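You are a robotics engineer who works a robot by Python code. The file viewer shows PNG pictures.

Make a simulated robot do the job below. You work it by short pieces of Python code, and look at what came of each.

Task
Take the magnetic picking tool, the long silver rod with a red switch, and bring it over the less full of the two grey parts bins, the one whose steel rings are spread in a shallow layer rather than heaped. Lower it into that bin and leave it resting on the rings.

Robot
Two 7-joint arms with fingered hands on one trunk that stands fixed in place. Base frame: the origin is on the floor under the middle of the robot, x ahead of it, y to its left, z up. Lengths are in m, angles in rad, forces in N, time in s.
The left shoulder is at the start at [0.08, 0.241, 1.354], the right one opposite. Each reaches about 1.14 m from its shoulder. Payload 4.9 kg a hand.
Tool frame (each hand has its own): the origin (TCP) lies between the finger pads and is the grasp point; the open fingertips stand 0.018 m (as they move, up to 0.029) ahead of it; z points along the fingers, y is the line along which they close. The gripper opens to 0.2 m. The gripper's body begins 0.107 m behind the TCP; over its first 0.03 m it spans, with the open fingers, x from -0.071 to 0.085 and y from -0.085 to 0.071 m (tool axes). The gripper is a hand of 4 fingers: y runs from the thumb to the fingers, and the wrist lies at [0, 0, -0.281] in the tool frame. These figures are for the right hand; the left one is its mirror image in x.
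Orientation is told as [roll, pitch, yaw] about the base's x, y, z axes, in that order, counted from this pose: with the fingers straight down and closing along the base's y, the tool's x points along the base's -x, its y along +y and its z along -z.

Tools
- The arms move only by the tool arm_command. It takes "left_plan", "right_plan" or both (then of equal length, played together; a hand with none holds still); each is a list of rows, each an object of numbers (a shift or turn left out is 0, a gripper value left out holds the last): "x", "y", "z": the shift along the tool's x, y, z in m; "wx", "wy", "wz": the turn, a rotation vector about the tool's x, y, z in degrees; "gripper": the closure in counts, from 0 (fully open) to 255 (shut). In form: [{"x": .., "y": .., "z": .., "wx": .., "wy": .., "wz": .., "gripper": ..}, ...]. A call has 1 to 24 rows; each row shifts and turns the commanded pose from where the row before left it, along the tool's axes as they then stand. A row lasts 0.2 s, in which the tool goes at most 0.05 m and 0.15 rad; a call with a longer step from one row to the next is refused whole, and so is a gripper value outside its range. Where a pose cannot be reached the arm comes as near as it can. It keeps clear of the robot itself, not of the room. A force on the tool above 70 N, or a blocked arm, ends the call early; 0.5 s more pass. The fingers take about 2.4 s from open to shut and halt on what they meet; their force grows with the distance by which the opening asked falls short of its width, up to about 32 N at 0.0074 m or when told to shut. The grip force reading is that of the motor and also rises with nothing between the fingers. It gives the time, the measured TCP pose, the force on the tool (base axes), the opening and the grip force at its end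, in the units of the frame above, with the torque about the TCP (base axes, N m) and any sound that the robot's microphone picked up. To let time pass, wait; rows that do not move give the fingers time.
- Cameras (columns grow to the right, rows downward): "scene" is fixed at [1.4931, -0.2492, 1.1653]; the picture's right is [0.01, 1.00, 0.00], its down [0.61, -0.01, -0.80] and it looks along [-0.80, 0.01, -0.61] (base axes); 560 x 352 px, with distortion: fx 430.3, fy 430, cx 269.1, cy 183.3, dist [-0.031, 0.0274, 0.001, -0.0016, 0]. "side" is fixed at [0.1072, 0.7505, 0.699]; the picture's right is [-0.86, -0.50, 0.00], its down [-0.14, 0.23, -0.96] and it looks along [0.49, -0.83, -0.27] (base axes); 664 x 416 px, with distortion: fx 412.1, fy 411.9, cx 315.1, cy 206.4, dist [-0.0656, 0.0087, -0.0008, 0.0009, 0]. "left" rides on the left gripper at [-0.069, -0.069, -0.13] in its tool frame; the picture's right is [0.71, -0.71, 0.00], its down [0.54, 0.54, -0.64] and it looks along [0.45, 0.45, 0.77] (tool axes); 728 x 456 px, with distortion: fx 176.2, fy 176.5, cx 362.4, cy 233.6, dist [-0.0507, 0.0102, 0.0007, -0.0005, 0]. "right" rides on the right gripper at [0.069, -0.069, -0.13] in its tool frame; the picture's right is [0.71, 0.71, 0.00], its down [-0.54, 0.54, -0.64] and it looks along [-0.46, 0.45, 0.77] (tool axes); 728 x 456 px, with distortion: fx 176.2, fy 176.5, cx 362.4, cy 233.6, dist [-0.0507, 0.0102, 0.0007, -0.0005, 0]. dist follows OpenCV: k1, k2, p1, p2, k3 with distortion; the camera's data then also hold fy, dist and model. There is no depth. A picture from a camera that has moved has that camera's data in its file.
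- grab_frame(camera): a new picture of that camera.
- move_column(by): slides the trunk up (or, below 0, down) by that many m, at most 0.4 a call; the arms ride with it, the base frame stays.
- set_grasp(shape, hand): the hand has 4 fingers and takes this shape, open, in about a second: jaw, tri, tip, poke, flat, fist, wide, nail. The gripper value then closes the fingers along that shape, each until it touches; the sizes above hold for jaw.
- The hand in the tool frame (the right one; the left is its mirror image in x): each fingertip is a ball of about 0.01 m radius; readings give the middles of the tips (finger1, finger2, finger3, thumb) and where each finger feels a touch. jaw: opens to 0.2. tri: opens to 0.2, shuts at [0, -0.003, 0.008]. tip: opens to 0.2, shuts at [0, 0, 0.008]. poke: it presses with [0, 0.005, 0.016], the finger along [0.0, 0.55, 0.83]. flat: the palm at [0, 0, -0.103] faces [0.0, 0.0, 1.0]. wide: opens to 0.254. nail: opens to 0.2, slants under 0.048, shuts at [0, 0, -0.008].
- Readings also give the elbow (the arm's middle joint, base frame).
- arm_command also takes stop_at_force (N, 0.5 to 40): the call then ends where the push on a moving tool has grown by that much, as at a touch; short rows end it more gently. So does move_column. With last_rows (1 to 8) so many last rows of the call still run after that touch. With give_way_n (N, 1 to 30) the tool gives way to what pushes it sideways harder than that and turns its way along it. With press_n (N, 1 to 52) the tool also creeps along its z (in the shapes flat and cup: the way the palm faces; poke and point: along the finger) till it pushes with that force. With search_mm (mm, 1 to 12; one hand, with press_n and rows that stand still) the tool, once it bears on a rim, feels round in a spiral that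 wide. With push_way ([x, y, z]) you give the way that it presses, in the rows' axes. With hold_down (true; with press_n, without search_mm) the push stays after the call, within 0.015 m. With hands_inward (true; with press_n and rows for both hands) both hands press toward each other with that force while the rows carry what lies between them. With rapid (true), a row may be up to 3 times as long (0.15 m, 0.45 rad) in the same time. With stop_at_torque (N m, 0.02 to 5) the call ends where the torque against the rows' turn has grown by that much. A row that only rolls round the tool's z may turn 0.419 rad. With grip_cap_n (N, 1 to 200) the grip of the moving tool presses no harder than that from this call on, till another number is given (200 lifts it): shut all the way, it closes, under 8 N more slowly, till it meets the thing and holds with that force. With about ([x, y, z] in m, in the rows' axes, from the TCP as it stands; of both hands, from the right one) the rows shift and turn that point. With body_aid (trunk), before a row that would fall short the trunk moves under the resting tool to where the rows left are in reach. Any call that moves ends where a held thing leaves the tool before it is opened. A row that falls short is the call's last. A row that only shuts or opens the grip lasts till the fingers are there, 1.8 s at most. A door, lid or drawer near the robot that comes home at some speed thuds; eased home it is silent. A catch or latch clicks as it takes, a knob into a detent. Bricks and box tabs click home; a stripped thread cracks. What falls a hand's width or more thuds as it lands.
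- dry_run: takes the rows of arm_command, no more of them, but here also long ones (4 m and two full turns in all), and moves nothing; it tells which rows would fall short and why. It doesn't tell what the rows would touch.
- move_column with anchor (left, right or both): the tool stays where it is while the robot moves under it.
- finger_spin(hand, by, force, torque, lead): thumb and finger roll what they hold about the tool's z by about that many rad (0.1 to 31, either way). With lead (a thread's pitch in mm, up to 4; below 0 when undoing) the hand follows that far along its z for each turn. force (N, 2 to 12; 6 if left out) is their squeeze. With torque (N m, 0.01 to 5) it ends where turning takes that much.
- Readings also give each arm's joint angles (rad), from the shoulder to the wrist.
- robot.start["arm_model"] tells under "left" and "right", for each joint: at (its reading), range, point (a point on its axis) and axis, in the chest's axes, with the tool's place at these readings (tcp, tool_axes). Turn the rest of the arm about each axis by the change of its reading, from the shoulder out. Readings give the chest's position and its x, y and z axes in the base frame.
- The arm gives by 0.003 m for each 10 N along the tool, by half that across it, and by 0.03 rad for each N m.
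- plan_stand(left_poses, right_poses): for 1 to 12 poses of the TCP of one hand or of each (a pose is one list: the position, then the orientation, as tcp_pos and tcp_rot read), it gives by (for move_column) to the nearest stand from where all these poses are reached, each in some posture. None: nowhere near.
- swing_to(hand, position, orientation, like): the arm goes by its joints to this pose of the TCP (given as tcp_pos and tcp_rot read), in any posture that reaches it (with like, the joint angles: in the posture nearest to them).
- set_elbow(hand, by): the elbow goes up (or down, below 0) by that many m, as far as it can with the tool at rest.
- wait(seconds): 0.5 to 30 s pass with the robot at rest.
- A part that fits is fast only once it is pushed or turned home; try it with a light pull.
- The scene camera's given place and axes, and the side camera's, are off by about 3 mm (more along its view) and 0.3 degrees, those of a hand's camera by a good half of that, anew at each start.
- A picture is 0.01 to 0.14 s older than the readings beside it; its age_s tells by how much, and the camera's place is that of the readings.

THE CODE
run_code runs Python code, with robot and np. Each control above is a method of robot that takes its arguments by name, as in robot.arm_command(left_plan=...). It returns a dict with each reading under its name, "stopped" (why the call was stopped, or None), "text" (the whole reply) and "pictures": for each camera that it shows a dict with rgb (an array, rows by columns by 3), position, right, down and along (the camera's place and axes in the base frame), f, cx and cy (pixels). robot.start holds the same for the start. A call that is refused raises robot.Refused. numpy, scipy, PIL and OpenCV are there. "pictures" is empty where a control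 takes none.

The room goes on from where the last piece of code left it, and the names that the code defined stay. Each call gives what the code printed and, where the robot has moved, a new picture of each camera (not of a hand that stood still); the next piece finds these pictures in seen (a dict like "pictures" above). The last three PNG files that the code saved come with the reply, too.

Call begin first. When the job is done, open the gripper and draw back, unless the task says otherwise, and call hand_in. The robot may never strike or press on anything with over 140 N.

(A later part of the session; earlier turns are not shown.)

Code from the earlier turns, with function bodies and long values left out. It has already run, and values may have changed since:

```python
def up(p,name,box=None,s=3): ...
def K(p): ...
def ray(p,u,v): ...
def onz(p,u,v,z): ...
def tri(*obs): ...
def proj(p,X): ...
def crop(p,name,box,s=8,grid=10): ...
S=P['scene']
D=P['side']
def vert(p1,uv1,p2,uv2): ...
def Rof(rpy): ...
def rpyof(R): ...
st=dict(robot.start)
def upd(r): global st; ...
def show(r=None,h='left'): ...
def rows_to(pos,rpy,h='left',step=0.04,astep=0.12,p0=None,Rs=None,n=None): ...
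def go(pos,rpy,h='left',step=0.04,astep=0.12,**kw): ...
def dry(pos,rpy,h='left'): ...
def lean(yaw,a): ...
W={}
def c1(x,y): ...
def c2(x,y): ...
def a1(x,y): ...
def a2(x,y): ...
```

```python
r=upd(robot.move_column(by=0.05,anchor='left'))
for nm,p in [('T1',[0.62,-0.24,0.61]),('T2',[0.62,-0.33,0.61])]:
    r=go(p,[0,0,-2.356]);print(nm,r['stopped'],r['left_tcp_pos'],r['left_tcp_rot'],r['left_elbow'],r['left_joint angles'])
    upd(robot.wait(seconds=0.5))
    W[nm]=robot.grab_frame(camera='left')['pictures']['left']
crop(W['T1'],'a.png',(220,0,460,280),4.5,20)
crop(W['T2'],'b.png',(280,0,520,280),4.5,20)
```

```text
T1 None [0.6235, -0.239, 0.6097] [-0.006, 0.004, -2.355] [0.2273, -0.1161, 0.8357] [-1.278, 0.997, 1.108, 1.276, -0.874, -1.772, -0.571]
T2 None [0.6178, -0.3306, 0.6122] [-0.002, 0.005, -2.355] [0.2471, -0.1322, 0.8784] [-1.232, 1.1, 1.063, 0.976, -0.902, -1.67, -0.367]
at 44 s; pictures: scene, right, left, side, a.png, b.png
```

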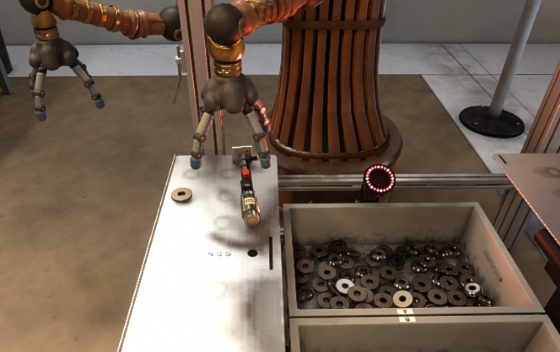

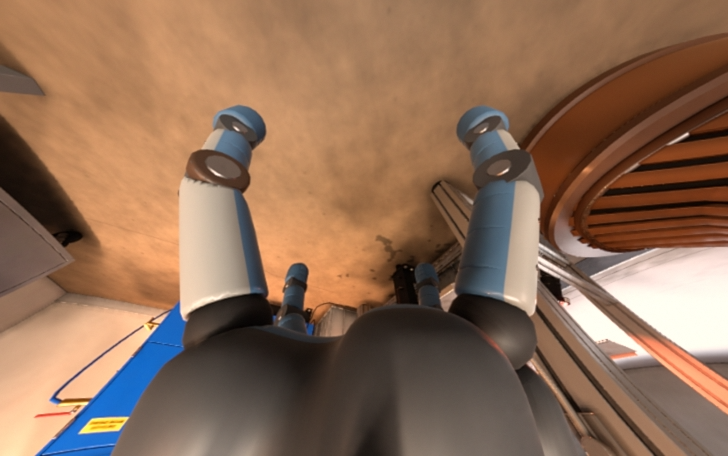

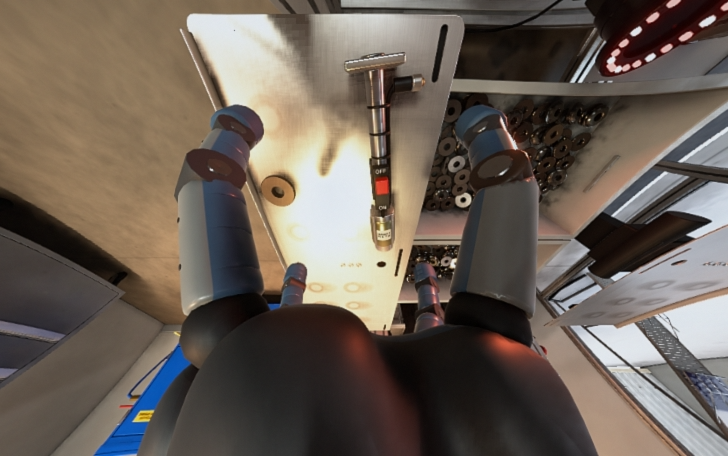

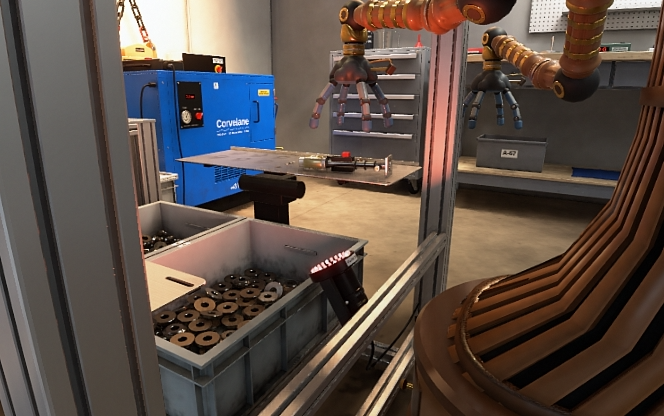

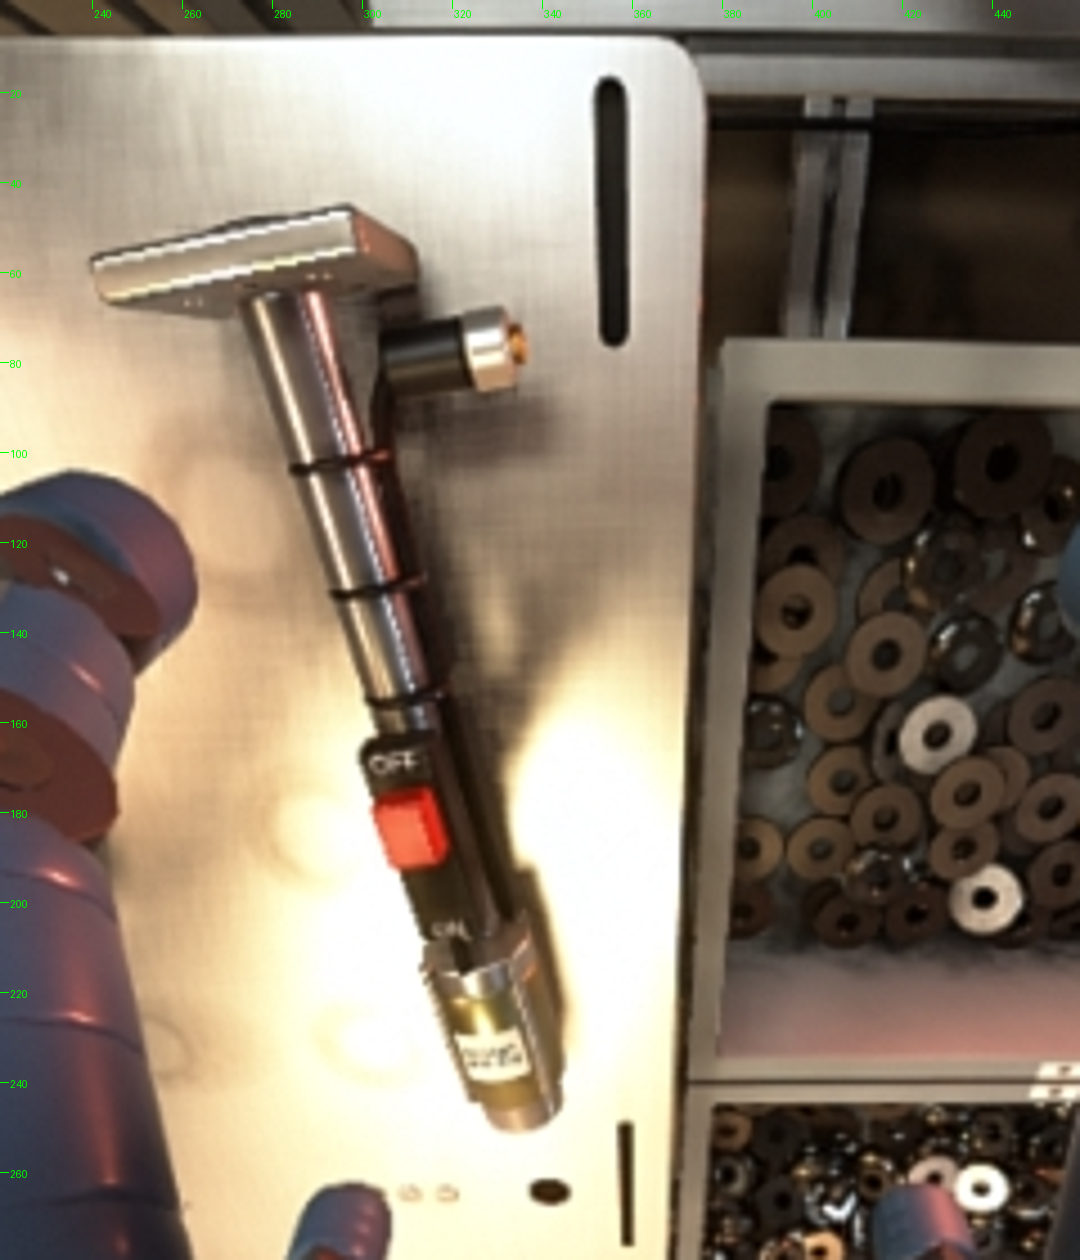

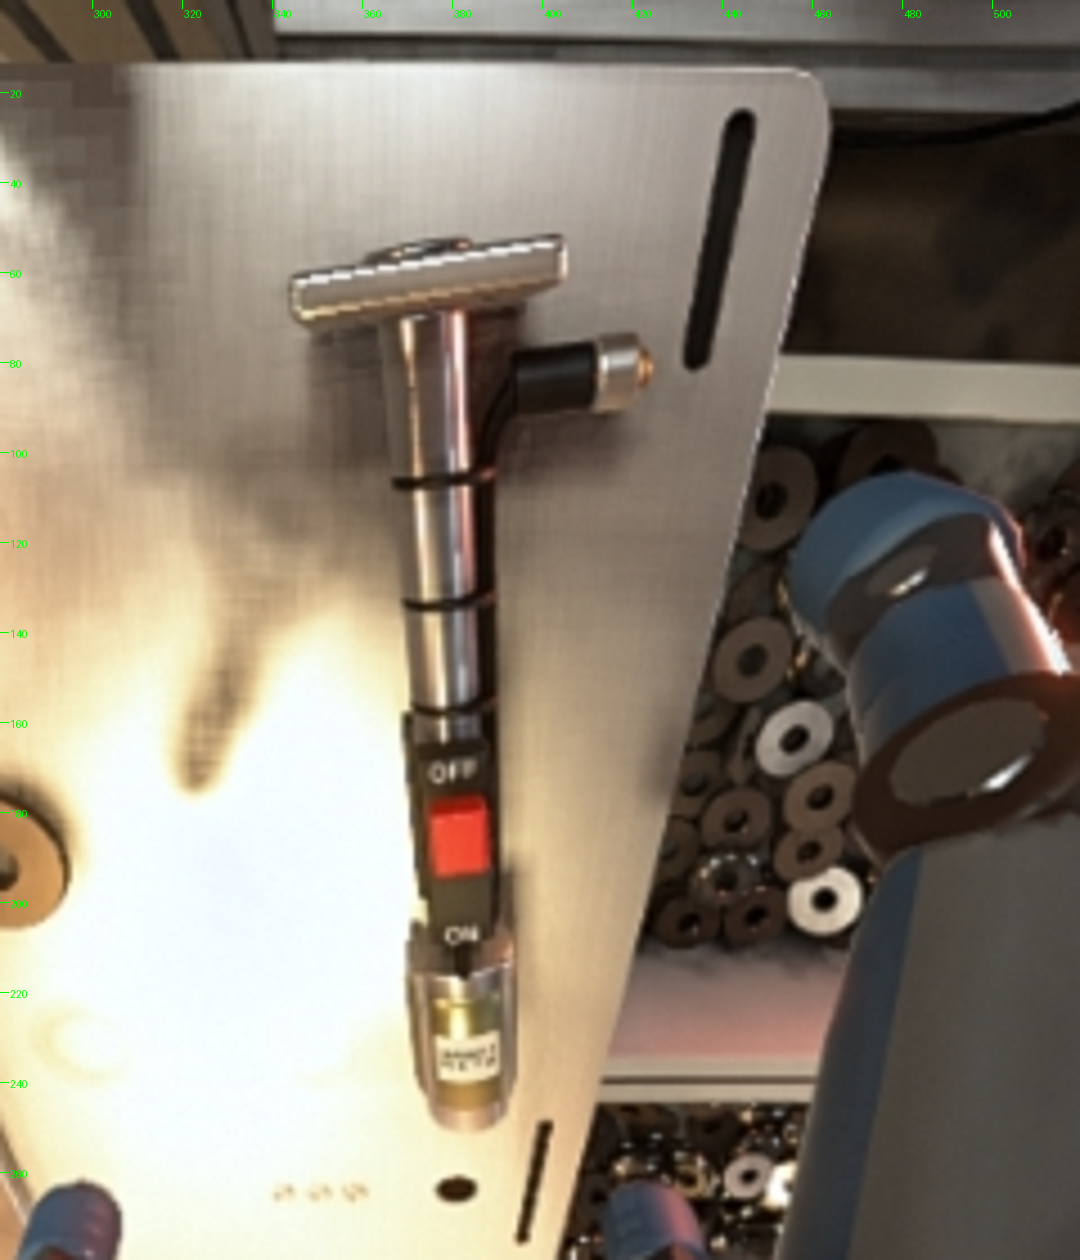

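```python
def t1(x,y): return (W['T1'],220+x/4.5-.5,y/4.5-.5)
def t2(x,y): return (W['T2'],280+x/4.5-.5,y/4.5-.5)
F={'OFF':((394,764),(453,770)),'ON':((449,930),(462,935)),'sw top':((405,836),(461,841)),'label':((493,1054),(468,1058)),'hole':((550,1191),(456,1189)),
'slot0':((610,88),(741,122)),'slot1':((614,335),(698,357)),'flangeL':((92,262),(292,282)),'flangeR':((352,208),(563,240)),'nozzle':((520,343),(647,367)),
'tie1':((330,464),(438,482)),'tie2':((368,591),(443,603)),'tie3':((398,702),(447,711))}
for k,(a,b) in F.items(): print(k,tri(t1(*a),t2(*b)))
# silhouettes at z of axis
for nm,pts in {'rod@350':[(384,350),(468,350)],'rod@550':[(400,550),(497,550)],'rod@680':[(408,680),(497,680)],'rod@850':[(412,850),(500,850)],'head@950':[(408,950),(514,950)],'head@1080':[(414,1080),(516,1080)],'tip':[(430,1110),(505,1110)]}.items():
    print(nm,[onz(*t2(*q),0.497).round(4) for q in pts])
for nm,pts in {'head@950':[(422,965),(532,935)],'head@1080':[(466,1095),(566,1075)],'rod':[(258,350),(345,340)]}.items():
    print('T1',nm,[onz(*t1(*q),0.497).round(4) for q in pts])
```

```text
OFF (array([ 0.6051, -0.3081,  0.5121]), [0.0005, 0.0005])
ON (array([ 0.662 , -0.3013,  0.5098]), [0.0002, 0.0002])
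sw top (array([ 0.6222, -0.3056,  0.5229]), [0.0005, 0.0005])
label (array([ 0.7205, -0.2944,  0.5048]), [0.0001, 0.0001])
hole (array([ 0.8536, -0.2864,  0.4593]), [0.0005, 0.0005])
slot0 (array([ 0.4654, -0.2443,  0.4635]), [0.0002, 0.0002])
slot1 (array([ 0.5089, -0.2443,  0.4644]), [0.0002, 0.0002])
flangeL (array([ 0.4996, -0.3478,  0.5196]), [0.0001, 0.0001])
flangeR (array([ 0.493 , -0.2934,  0.5203]), [0.0002, 0.0002])
nozzle (array([ 0.5121, -0.2656,  0.4942]), [0.0, 0.0])
tie1 (array([ 0.5354, -0.3148,  0.4968]), [0.0003, 0.0003])
tie2 (array([ 0.5641, -0.3119,  0.4941]), [0.0, 0.0])
tie3 (array([ 0.5935, -0.3092,  0.4939]), [0.0002, 0.0002])
rod@350 [array([ 0.5096, -0.3287,  0.497 ]), array([ 0.5095, -0.309 ,  0.497 ])]
rod@550 [array([ 0.5509, -0.3242,  0.497 ]), array([ 0.5507, -0.2985,  0.497 ])]
rod@680 [array([ 0.5837, -0.3212,  0.497 ]), array([ 0.5836, -0.2955,  0.497 ])]
rod@850 [array([ 0.637 , -0.3185,  0.497 ]), array([ 0.6369, -0.2894,  0.497 ])]
head@950 [array([ 0.676 , -0.3188,  0.497 ]), array([ 0.676 , -0.2804,  0.497 ])]
head@1080 [array([ 0.7392, -0.3145,  0.497 ]), array([ 0.7392, -0.2724,  0.497 ])]
tip [array([ 0.7564, -0.3071,  0.497 ]), array([ 0.7565, -0.2751,  0.497 ])]
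T1 head@950 [array([ 0.6846, -0.3171,  0.497 ]), array([ 0.6721, -0.2759,  0.497 ])]
T1 head@1080 [array([ 0.7489, -0.3102,  0.497 ]), array([ 0.7379, -0.2679,  0.497 ])]
T1 rod [array([ 0.5127, -0.3265,  0.497 ]), array([ 0.5113, -0.3057,  0.497 ])]
at 44 s; pictures: none, as the robot has not moved
```

```python
print('hole',tri((S,252.3,253.3),t1(550,1191),t2(456,1189)))
print('slot0',tri((S,268.3,156.5),t1(610,88),t2(741,122)))
print('sw',tri((S,245,172),(D,345,151.7),t1(405,836),t2(461,841)))
print('nozzle',tri((S,260.5,157.5),(D,376,168.3),t1(520,343),t2(647,367)))
print('label',tri((S,249,200),t1(493,1054),t2(468,1058)))
yaw=-2.356+0.11
r=go([0.655,-0.30,0.61],[0,0,yaw]);show()
for g in [80,120,160,190,220]:
    r=upd(robot.arm_command(left_plan=[{'gripper':g}]))
    print(g,r['left_grip_width'],r['left_gripper_force'],r['left_fingertips'])
```

```text
hole (array([ 0.8374, -0.2829,  0.4729]), [0.0067, 0.0013, 0.0057])
slot0 (array([ 0.4675, -0.2428,  0.4776]), [0.0069, 0.0013, 0.0057])
sw (array([ 0.6189, -0.3013,  0.5335]), [0.005, 0.004, 0.0014, 0.0058])
nozzle (array([ 0.5118, -0.2634,  0.5033]), [0.0059, 0.0014, 0.0014, 0.0045])
label (array([ 0.7091, -0.2908,  0.5181]), [0.0059, 0.0003, 0.0056])
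t 45.0 stopped None
  tcp_pos [0.6594, -0.3003, 0.6078]
  tcp_rot [0.001, -0.002, -2.247]
  wrist_force [0.0, 0.1, 0.3]
  moment [0.0, -0.02, 0.0]
  grip_width 0.1998
  gripper_force 0.0
  joint angles [-1.145, 1.112, 1.065, 0.929, -0.901, -1.649, -0.307]
  elbow [0.2814, -0.1196, 0.8835]
  chest [0.003, -0.0044, 1.0635]
80 0.1367 0.0 [[-0.0776, -0.0007, 0.0089], [-0.0004, 0.0782, 0.0078], [0.0777, 0.0003, 0.0086], [0.0003, -0.078, 0.0093]]
120 0.1046 0.0 [[-0.0623, 0.0008, 0.008], [0.0002, 0.0623, 0.0079], [0.0619, 0.0001, 0.0078], [-0.0002, -0.0633, 0.0083]]
160 0.0744 0.1 [[-0.0457, 0.0, 0.0084], [0.0005, 0.0459, 0.0079], [0.0461, 0.0003, 0.0089], [-0.0003, -0.0471, 0.0084]]
190 0.0505 0.0 [[-0.0319, 0.0002, 0.0074], [-0.0005, 0.032, 0.0071], [0.0322, -0.0001, 0.0076], [-0.0002, -0.0347, 0.0081]]
220 0.0271 0.0 [[-0.0229, 0.0002, 0.008], [0.0002, 0.024, 0.0078], [0.0236, -0.0001, 0.0078], [-0.0005, -0.0224, 0.0086]]
at 53 s; pictures: scene, left, side
```

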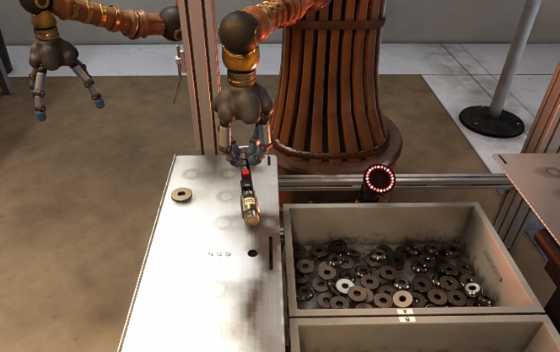

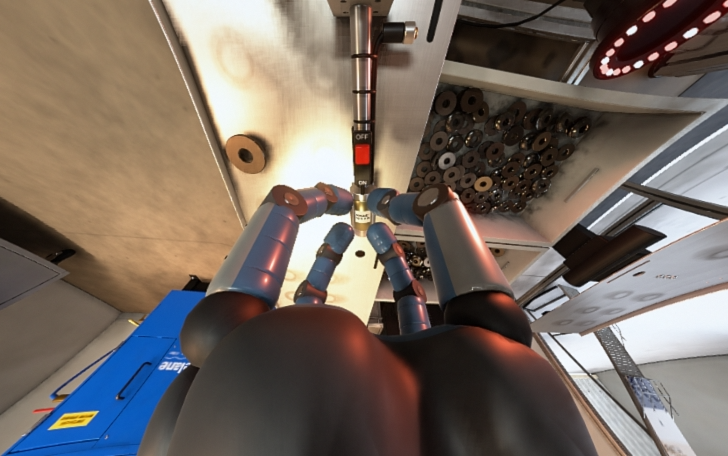

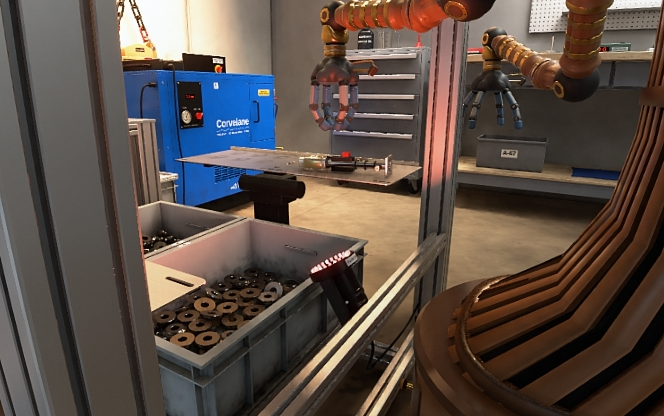

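```python
r=upd(robot.arm_command(left_plan=[{'gripper':115}]))
r=go([0.657,-0.299,0.55],[0,0,yaw],step=0.015,stop_at_force=5);show()
upd(robot.wait(seconds=0.5))
W['G1']=robot.grab_frame(camera='left')['pictures']['left']
crop(W['G1'],'a.png',(240,0,490,320),4,20)
crop(robot.grab_frame(camera='side')['pictures']['side'],'b.png',(270,90,420,195),8,10)
print(proj(W['G1'],[[0.62,-0.303,0.50],[0.657,-0.299,0.50],[0.70,-0.294,0.50]]))
```

```text
t 56.8 stopped None
  tcp_pos [0.6533, -0.2988, 0.5533]
  tcp_rot [0.002, 0.0, -2.247]
  wrist_force [0.3, -0.2, 0.0]
  moment [-0.01, 0.0, -0.01]
  grip_width 0.1092
  gripper_force 0.0
  joint angles [-1.134, 1.07, 1.094, 0.862, -0.892, -1.559, -0.281]
  elbow [0.2826, -0.1073, 0.8665]
  chest [0.0027, -0.0042, 1.0638]
[[361.65687275 167.85461396]
 [361.65744341 199.64048377]
 [361.91888311 228.71396512]]
at 57 s; pictures: scene, left, side, a.png, b.png
```

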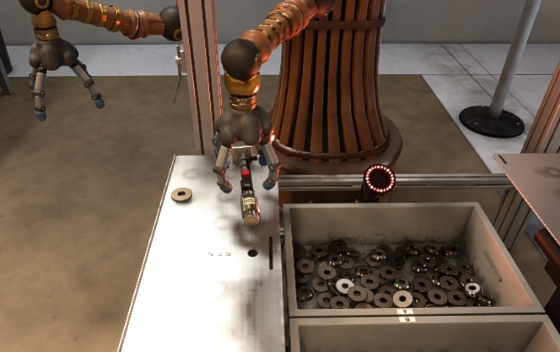

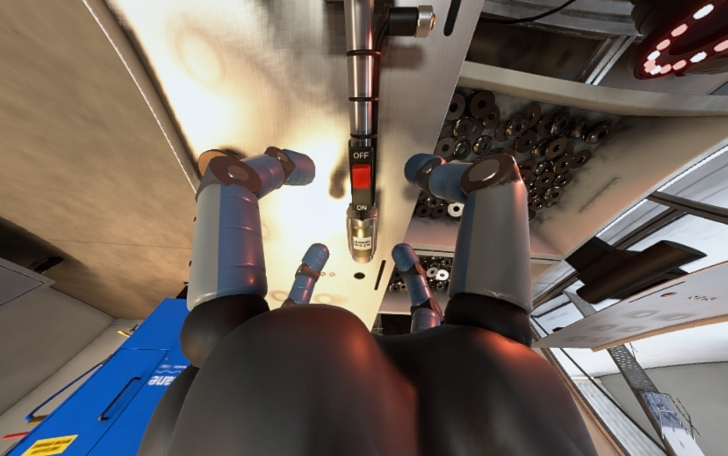

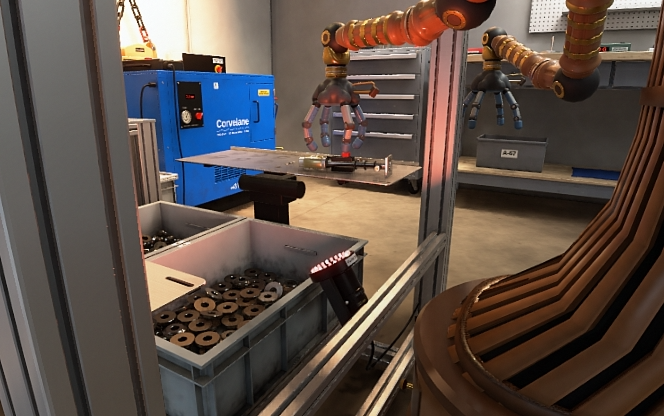

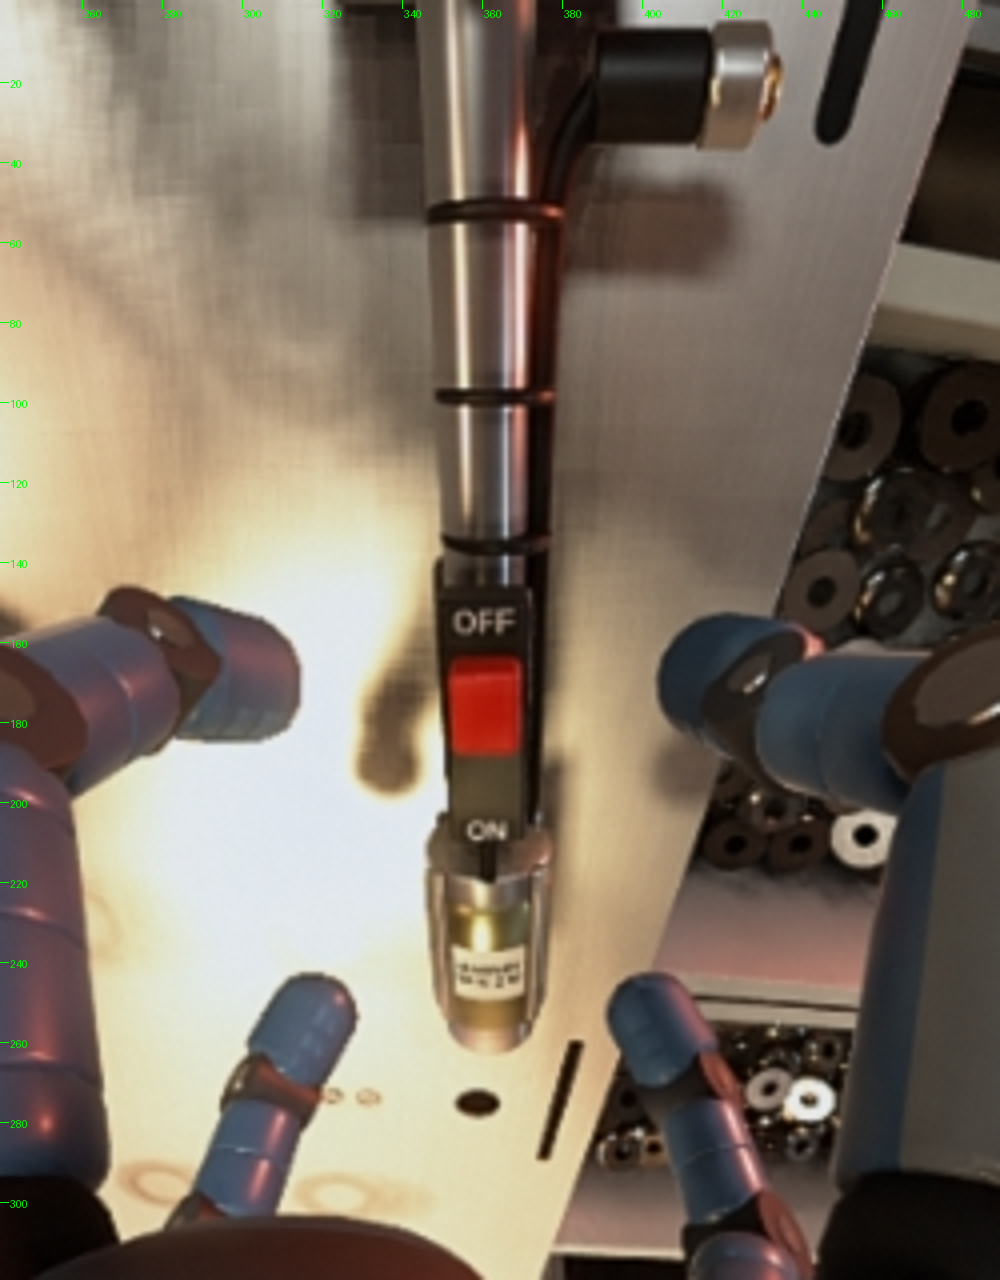

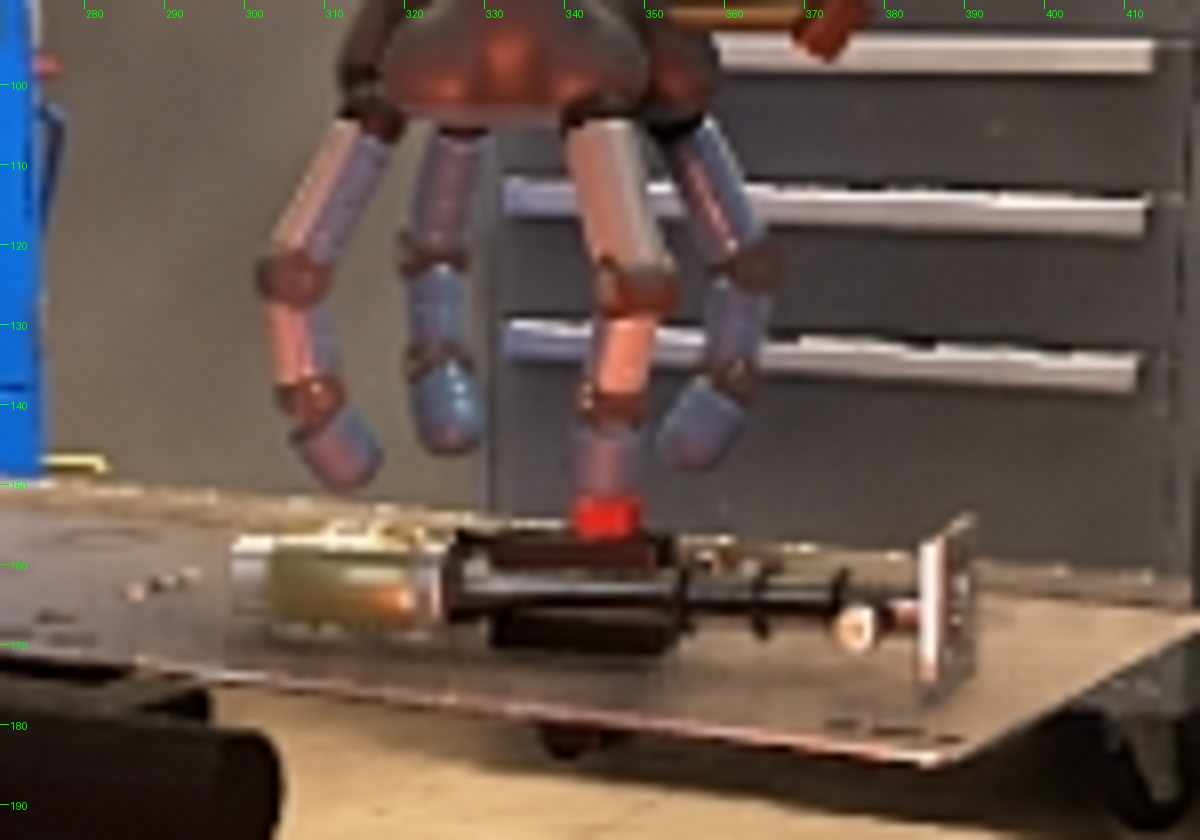

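```python
def tips(h='left'):
    return np.array(st[h+'_tcp_pos'])+np.array(st[h+'_fingertips'])@Rof(st[h+'_tcp_rot']).T
print(tips().round(4),proj(D,tips()).round(1),proj(D,[[0.655,-0.299,z] for z in (0.485,0.495,0.505)]).round(1))
r=go([0.659,-0.299,0.515],[0,0,yaw],step=0.01,stop_at_force=4);show()
if not r['stopped']:
    r=upd(robot.arm_command(left_plan=[{'z':0.002}]*18,stop_at_force=3));show()
print(r['text'])
print(tips().round(4))
crop(robot.grab_frame(camera='side')['pictures']['side'],'b.png',(270,100,420,195),8,10)
```

```text
[[ 0.6138 -0.3485  0.545 ]
 [ 0.7034 -0.3388  0.5444]
 [ 0.6926 -0.2493  0.545 ]
 [ 0.6027 -0.2583  0.545 ]] [[355.2 146. ]
 [326.6 144.6]
 [314.7 148.1]
 [344.9 149.9]] [[334.5 167.6]
 [334.6 164.2]
 [334.6 160.8]]
t 59.2 stopped None
  tcp_pos [0.6579, -0.299, 0.5151]
  tcp_rot [0.001, 0.0, -2.247]
  wrist_force [-0.9, 0.2, 0.2]
  moment [-0.01, 0.0, -0.01]
  grip_width 0.1092
  gripper_force 0.1
  joint angles [-1.082, 1.054, 1.084, 0.747, -0.88, -1.482, -0.239]
  elbow [0.3, -0.0918, 0.8636]
  chest [0.0028, -0.0041, 1.0638]
t 62.6 stopped stopped in row 15 (left hand): the force on the tool changed by as much as was asked; the commanded pose now lies on the row's line, as far along as the tool got
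  tcp_pos [0.66, -0.3005, 0.4896]
  tcp_rot [0.002, 0.0, -2.247]
  wrist_force [0.2, -0.8, 1.7]
  moment [-0.02, 0.0, -0.01]
  grip_width 0.1091
  gripper_force 0.1
  joint angles [-1.045, 1.047, 1.072, 0.661, -0.873, -1.424, -0.206]
  elbow [0.3112, -0.0856, 0.8579]
  chest [0.0026, -0.004, 1.0638]
t: 62.6
left_tcp_pos: [0.66, -0.3005, 0.4896]
left_tcp_rot: [0.002, 0.0, -2.247]
left_wrist_force: [0.2, -0.8, 1.7]
left_moment: [-0.02, 0.0, -0.01]
left_grip_width: 0.1091
left_gripper_force: 0.1
left_shape: jaw
left_fingertips: [[-0.0647, -0.0001, 0.0072], [0.0004, 0.0642, 0.0087], [0.0656, 0.0008, 0.0087], [0.0001, -0.0647, 0.0079]]
left_touch: [[-0.0656, -0.0001, 0.0196], -, [0.0646, -0.0001, 0.0204], -]
left_joint angles: [-1.045, 1.047, 1.072, 0.661, -0.873, -1.424, -0.206]
left_elbow: [0.3112, -0.0856, 0.8579]
right_tcp_pos: [0.3269, -0.8401, 0.5931]
right_tcp_rot: [-0.002, 0.001, -0.304]
right_wrist_force: [1.0, 0.2, 0.2]
right_moment: [0.02, -0.01, 0.03]
right_grip_width: 0.2
right_gripper_force: 0.1
right_shape: jaw
right_fingertips: [[0.1086, 0.0003, 0.0085], [-0.0003, 0.1086, 0.008], [-0.1089, -0.0005, 0.0079], [-0.0003, -0.1102, 0.0077]]
right_joint angles: [1.696, 0.667, -0.773, 1.562, 0.497, -2.016, -2.077]
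right_elbow: [0.0699, -0.542, 0.7304]
left joints allow a turn about the tool's z of: [2.967, -3.142]
trunk travel left (down, up): [-0.082, 0.758]
chest position: [0.0026, -0.004, 1.0638]
chest axes: [[1.0, 0.0, -0.0029], [0.0, 1.0, 0.0042], [0.0029, -0.0042, 1.0]]
stopped in row 15 (left hand): the force on the tool changed by as much as was asked; the commanded pose now lies on the row's line, as far along as the tool got
[[ 0.6194 -0.3509  0.4824]
 [ 0.7103 -0.3404  0.481 ]
 [ 0.7017 -0.2498  0.4809]
 [ 0.6096 -0.2599  0.4816]]
at 63 s; pictures: scene, left, side, b.png
```

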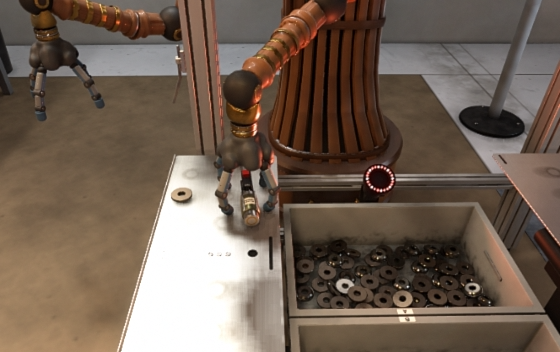

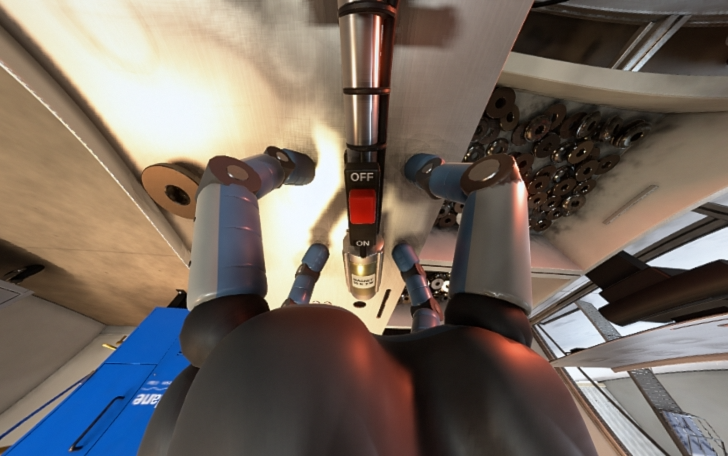

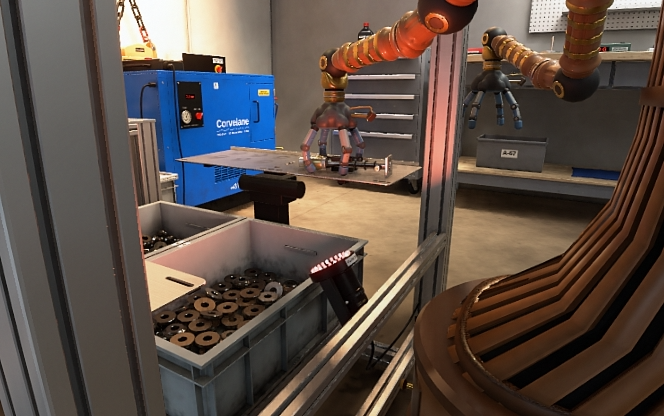

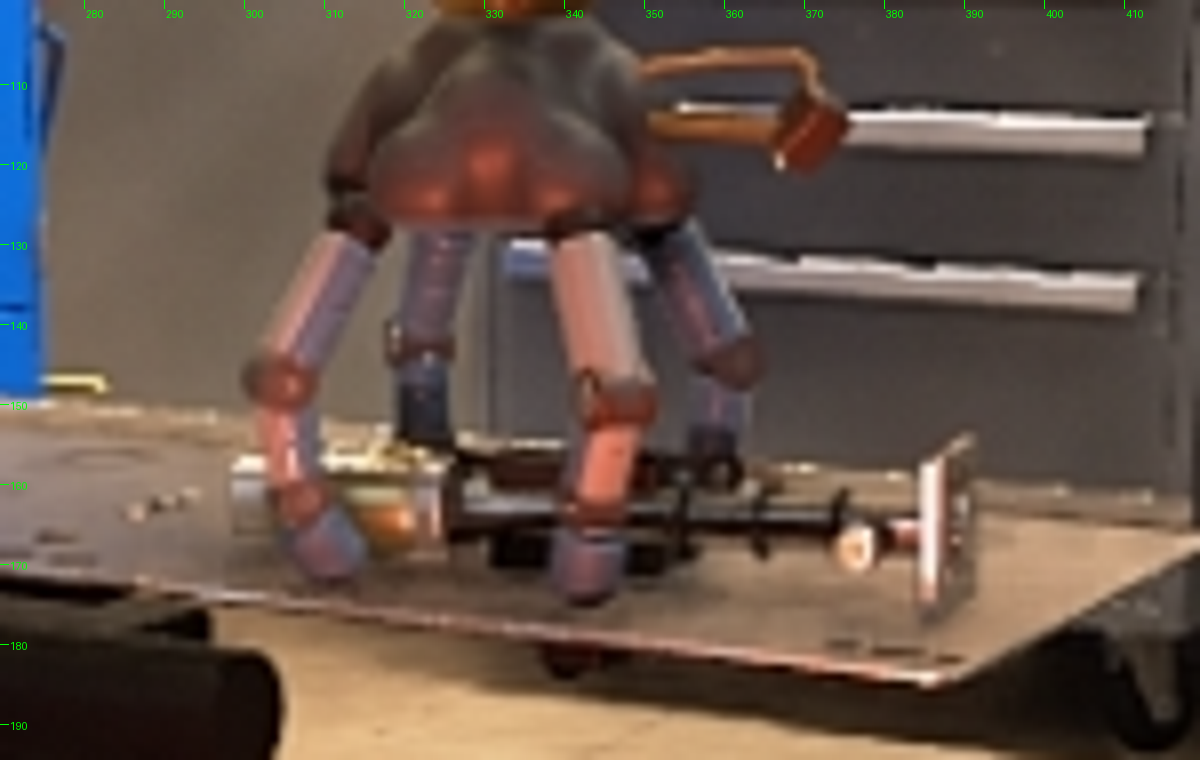

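```python
r=upd(robot.arm_command(left_plan=[{'z':-0.004},{'z':-0.004}]));print(r['left_tcp_pos'])
r=upd(robot.arm_command(left_plan=[{'gripper':160}]))
r=upd(robot.arm_command(left_plan=[{'gripper':255},{},{},{}],grip_cap_n=10))
print(r['text'][:620])
W['G2']=robot.grab_frame(camera='left')['pictures']['left']
crop(W['G2'],'a.png',(240,60,490,320),4,20)
crop(robot.grab_frame(camera='side')['pictures']['side'],'b.png',(270,100,420,195),8,10)
```

```text
[0.6605, -0.2999, 0.4975]
t: 67.5
left_tcp_pos: [0.6601, -0.2996, 0.4974]
left_tcp_rot: [0.001, -0.005, -2.247]
left_wrist_force: [0.2, -0.8, -0.1]
left_mean force: [-0.43, -0.1, -0.01]
left_moment: [-0.14, 0.05, 0.05]
left_grip_width: 0.047
left_gripper_force: 10.5
left_shape: jaw
left_fingertips: [[-0.0248, 0.0031, 0.0063], [-0.0023, 0.0357, 0.0066], [0.0364, -0.002, 0.0059], [0.0001, -0.0299, 0.0079]]
left_touch: [[-0.0216, -0.002, 0.0131], [0.0022, 0.031, 0.0063], [0.0313, 0.0033, 0.0059], [-0.0041, -0.0251, 0.0038]]
left_joint angles: [-1.058, 1.045, 1.072, 0.695, -0.864, -1.447, -0.222]
left_elbow: [0.3055, -0.0849, 0.8588]
right_tc
at 68 s; pictures: scene, left, side, a.png, b.png
```

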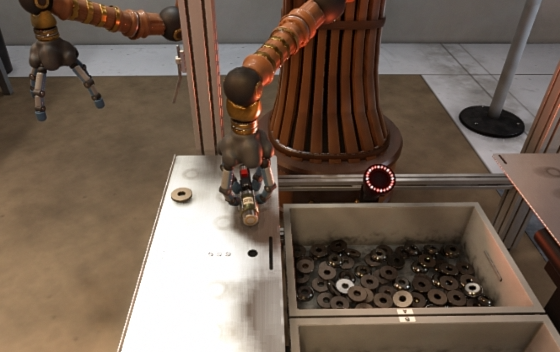

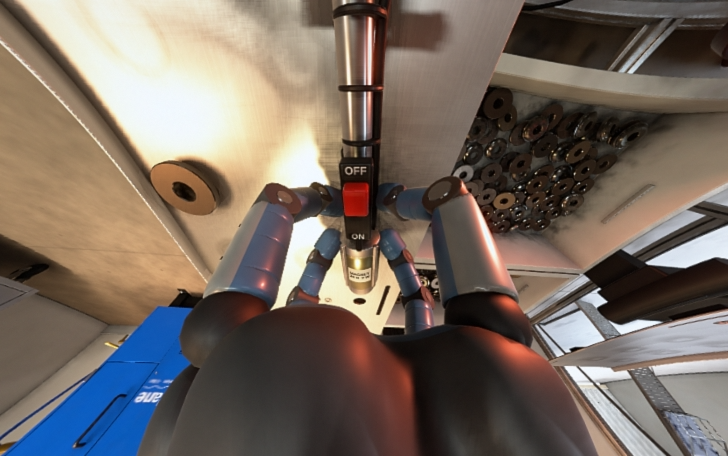

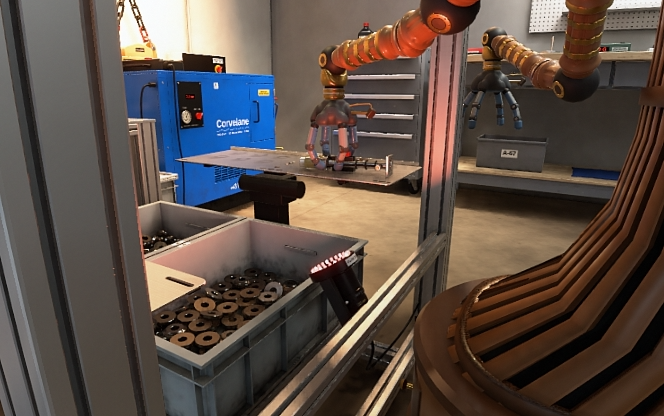

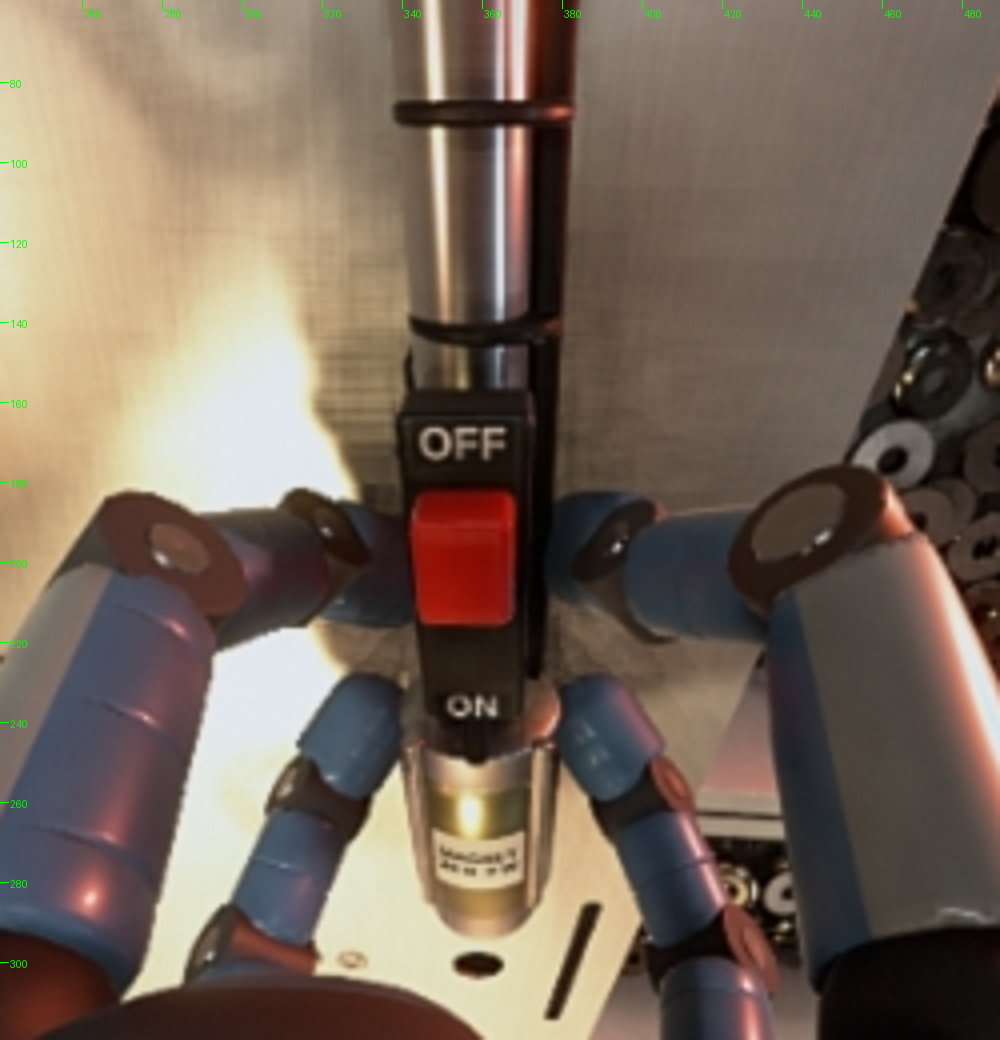

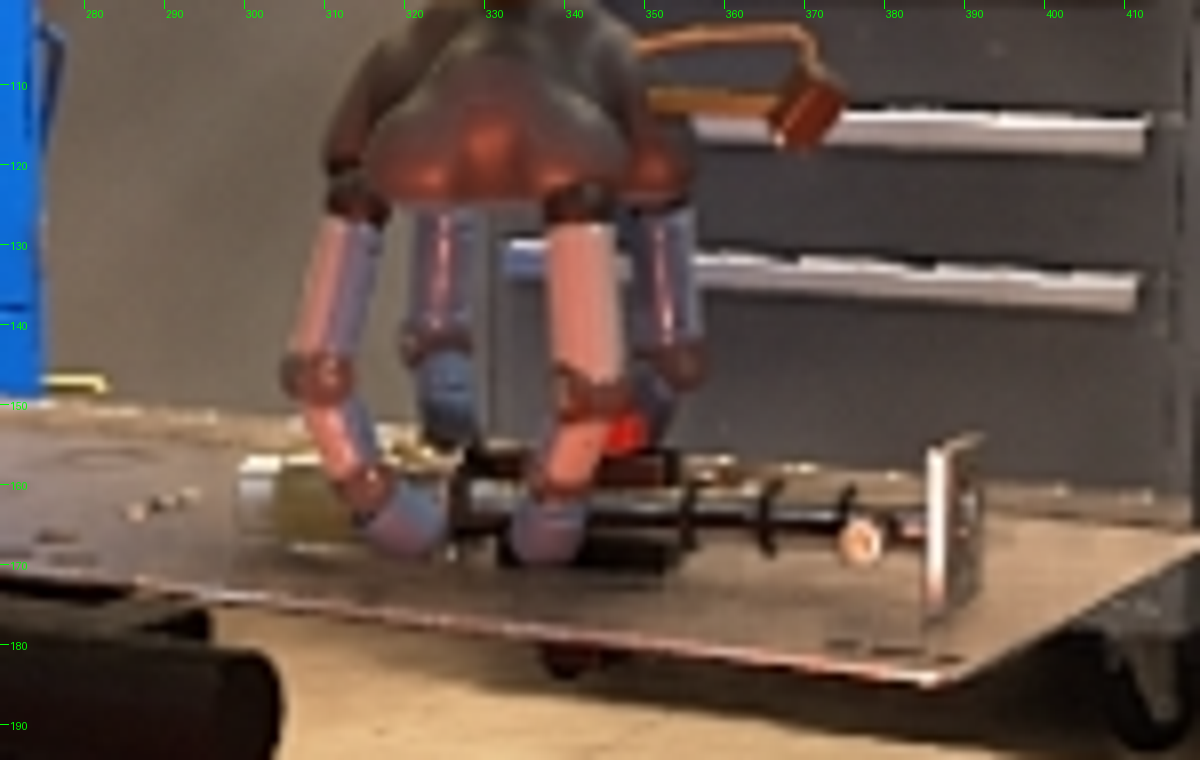

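```python
r=upd(robot.arm_command(left_plan=[{'gripper':255},{},{}],grip_cap_n=16))
print(r['text'][:520])
r=upd(robot.arm_command(left_plan=[{'z':-0.004}]*5+[{},{},{}]))
print(r['text'][:520],r['stopped'])
W['G3']=robot.grab_frame(camera='left')['pictures']['left']
crop(W['G3'],'a.png',(240,60,490,320),4,20)
crop(robot.grab_frame(camera='side')['pictures']['side'],'b.png',(270,100,420,195),8,10)
```

```text
t: 68.9
left_tcp_pos: [0.6588, -0.2979, 0.4983]
left_tcp_rot: [-0.003, -0.006, -2.245]
left_wrist_force: [-0.2, 0.2, -2.8]
left_mean force: [-0.2, -1.1, -0.22]
left_moment: [-0.06, 0.05, 0.07]
left_grip_width: 0.0459
left_gripper_force: 16.3
left_shape: jaw
left_fingertips: [[-0.0251, 0.0021, 0.0062], [-0.0018, 0.0351, 0.0072], [0.0345, -0.002, 0.0062], [-0.0002, -0.0288, 0.0076]]
left_touch: [[-0.0215, -0.002, 0.014], [0.0014, 0.0306, 0.0062], [0.0301, 0.0021, 0.0051], [-0.004, -0.025, 0.0035]]
left_joint angles: 
t: 71.4
left_tcp_pos: [0.6603, -0.3006, 0.5171]
left_tcp_rot: [-0.004, 0.0, -2.248]
left_wrist_force: [-0.3, 0.6, -8.5]
left_mean force: [0.09, -0.07, -8.44]
left_moment: [0.02, -0.2, 0.02]
left_grip_width: 0.0458
left_gripper_force: 15.6
left_shape: jaw
left_fingertips: [[-0.0238, 0.002, 0.0069], [-0.0023, 0.0356, 0.0076], [0.0345, -0.002, 0.0062], [-0.0002, -0.0288, 0.0076]]
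left_touch: [[-0.0205, -0.0028, 0.016], [0.0016, 0.0315, 0.0054], [0.0309, 0.0032, 0.0055], [-0.0038, -0.0244, 0.0045]]
left_joint angles: [ None
at 71 s; pictures: scene, left, side, a.png, b.png
```

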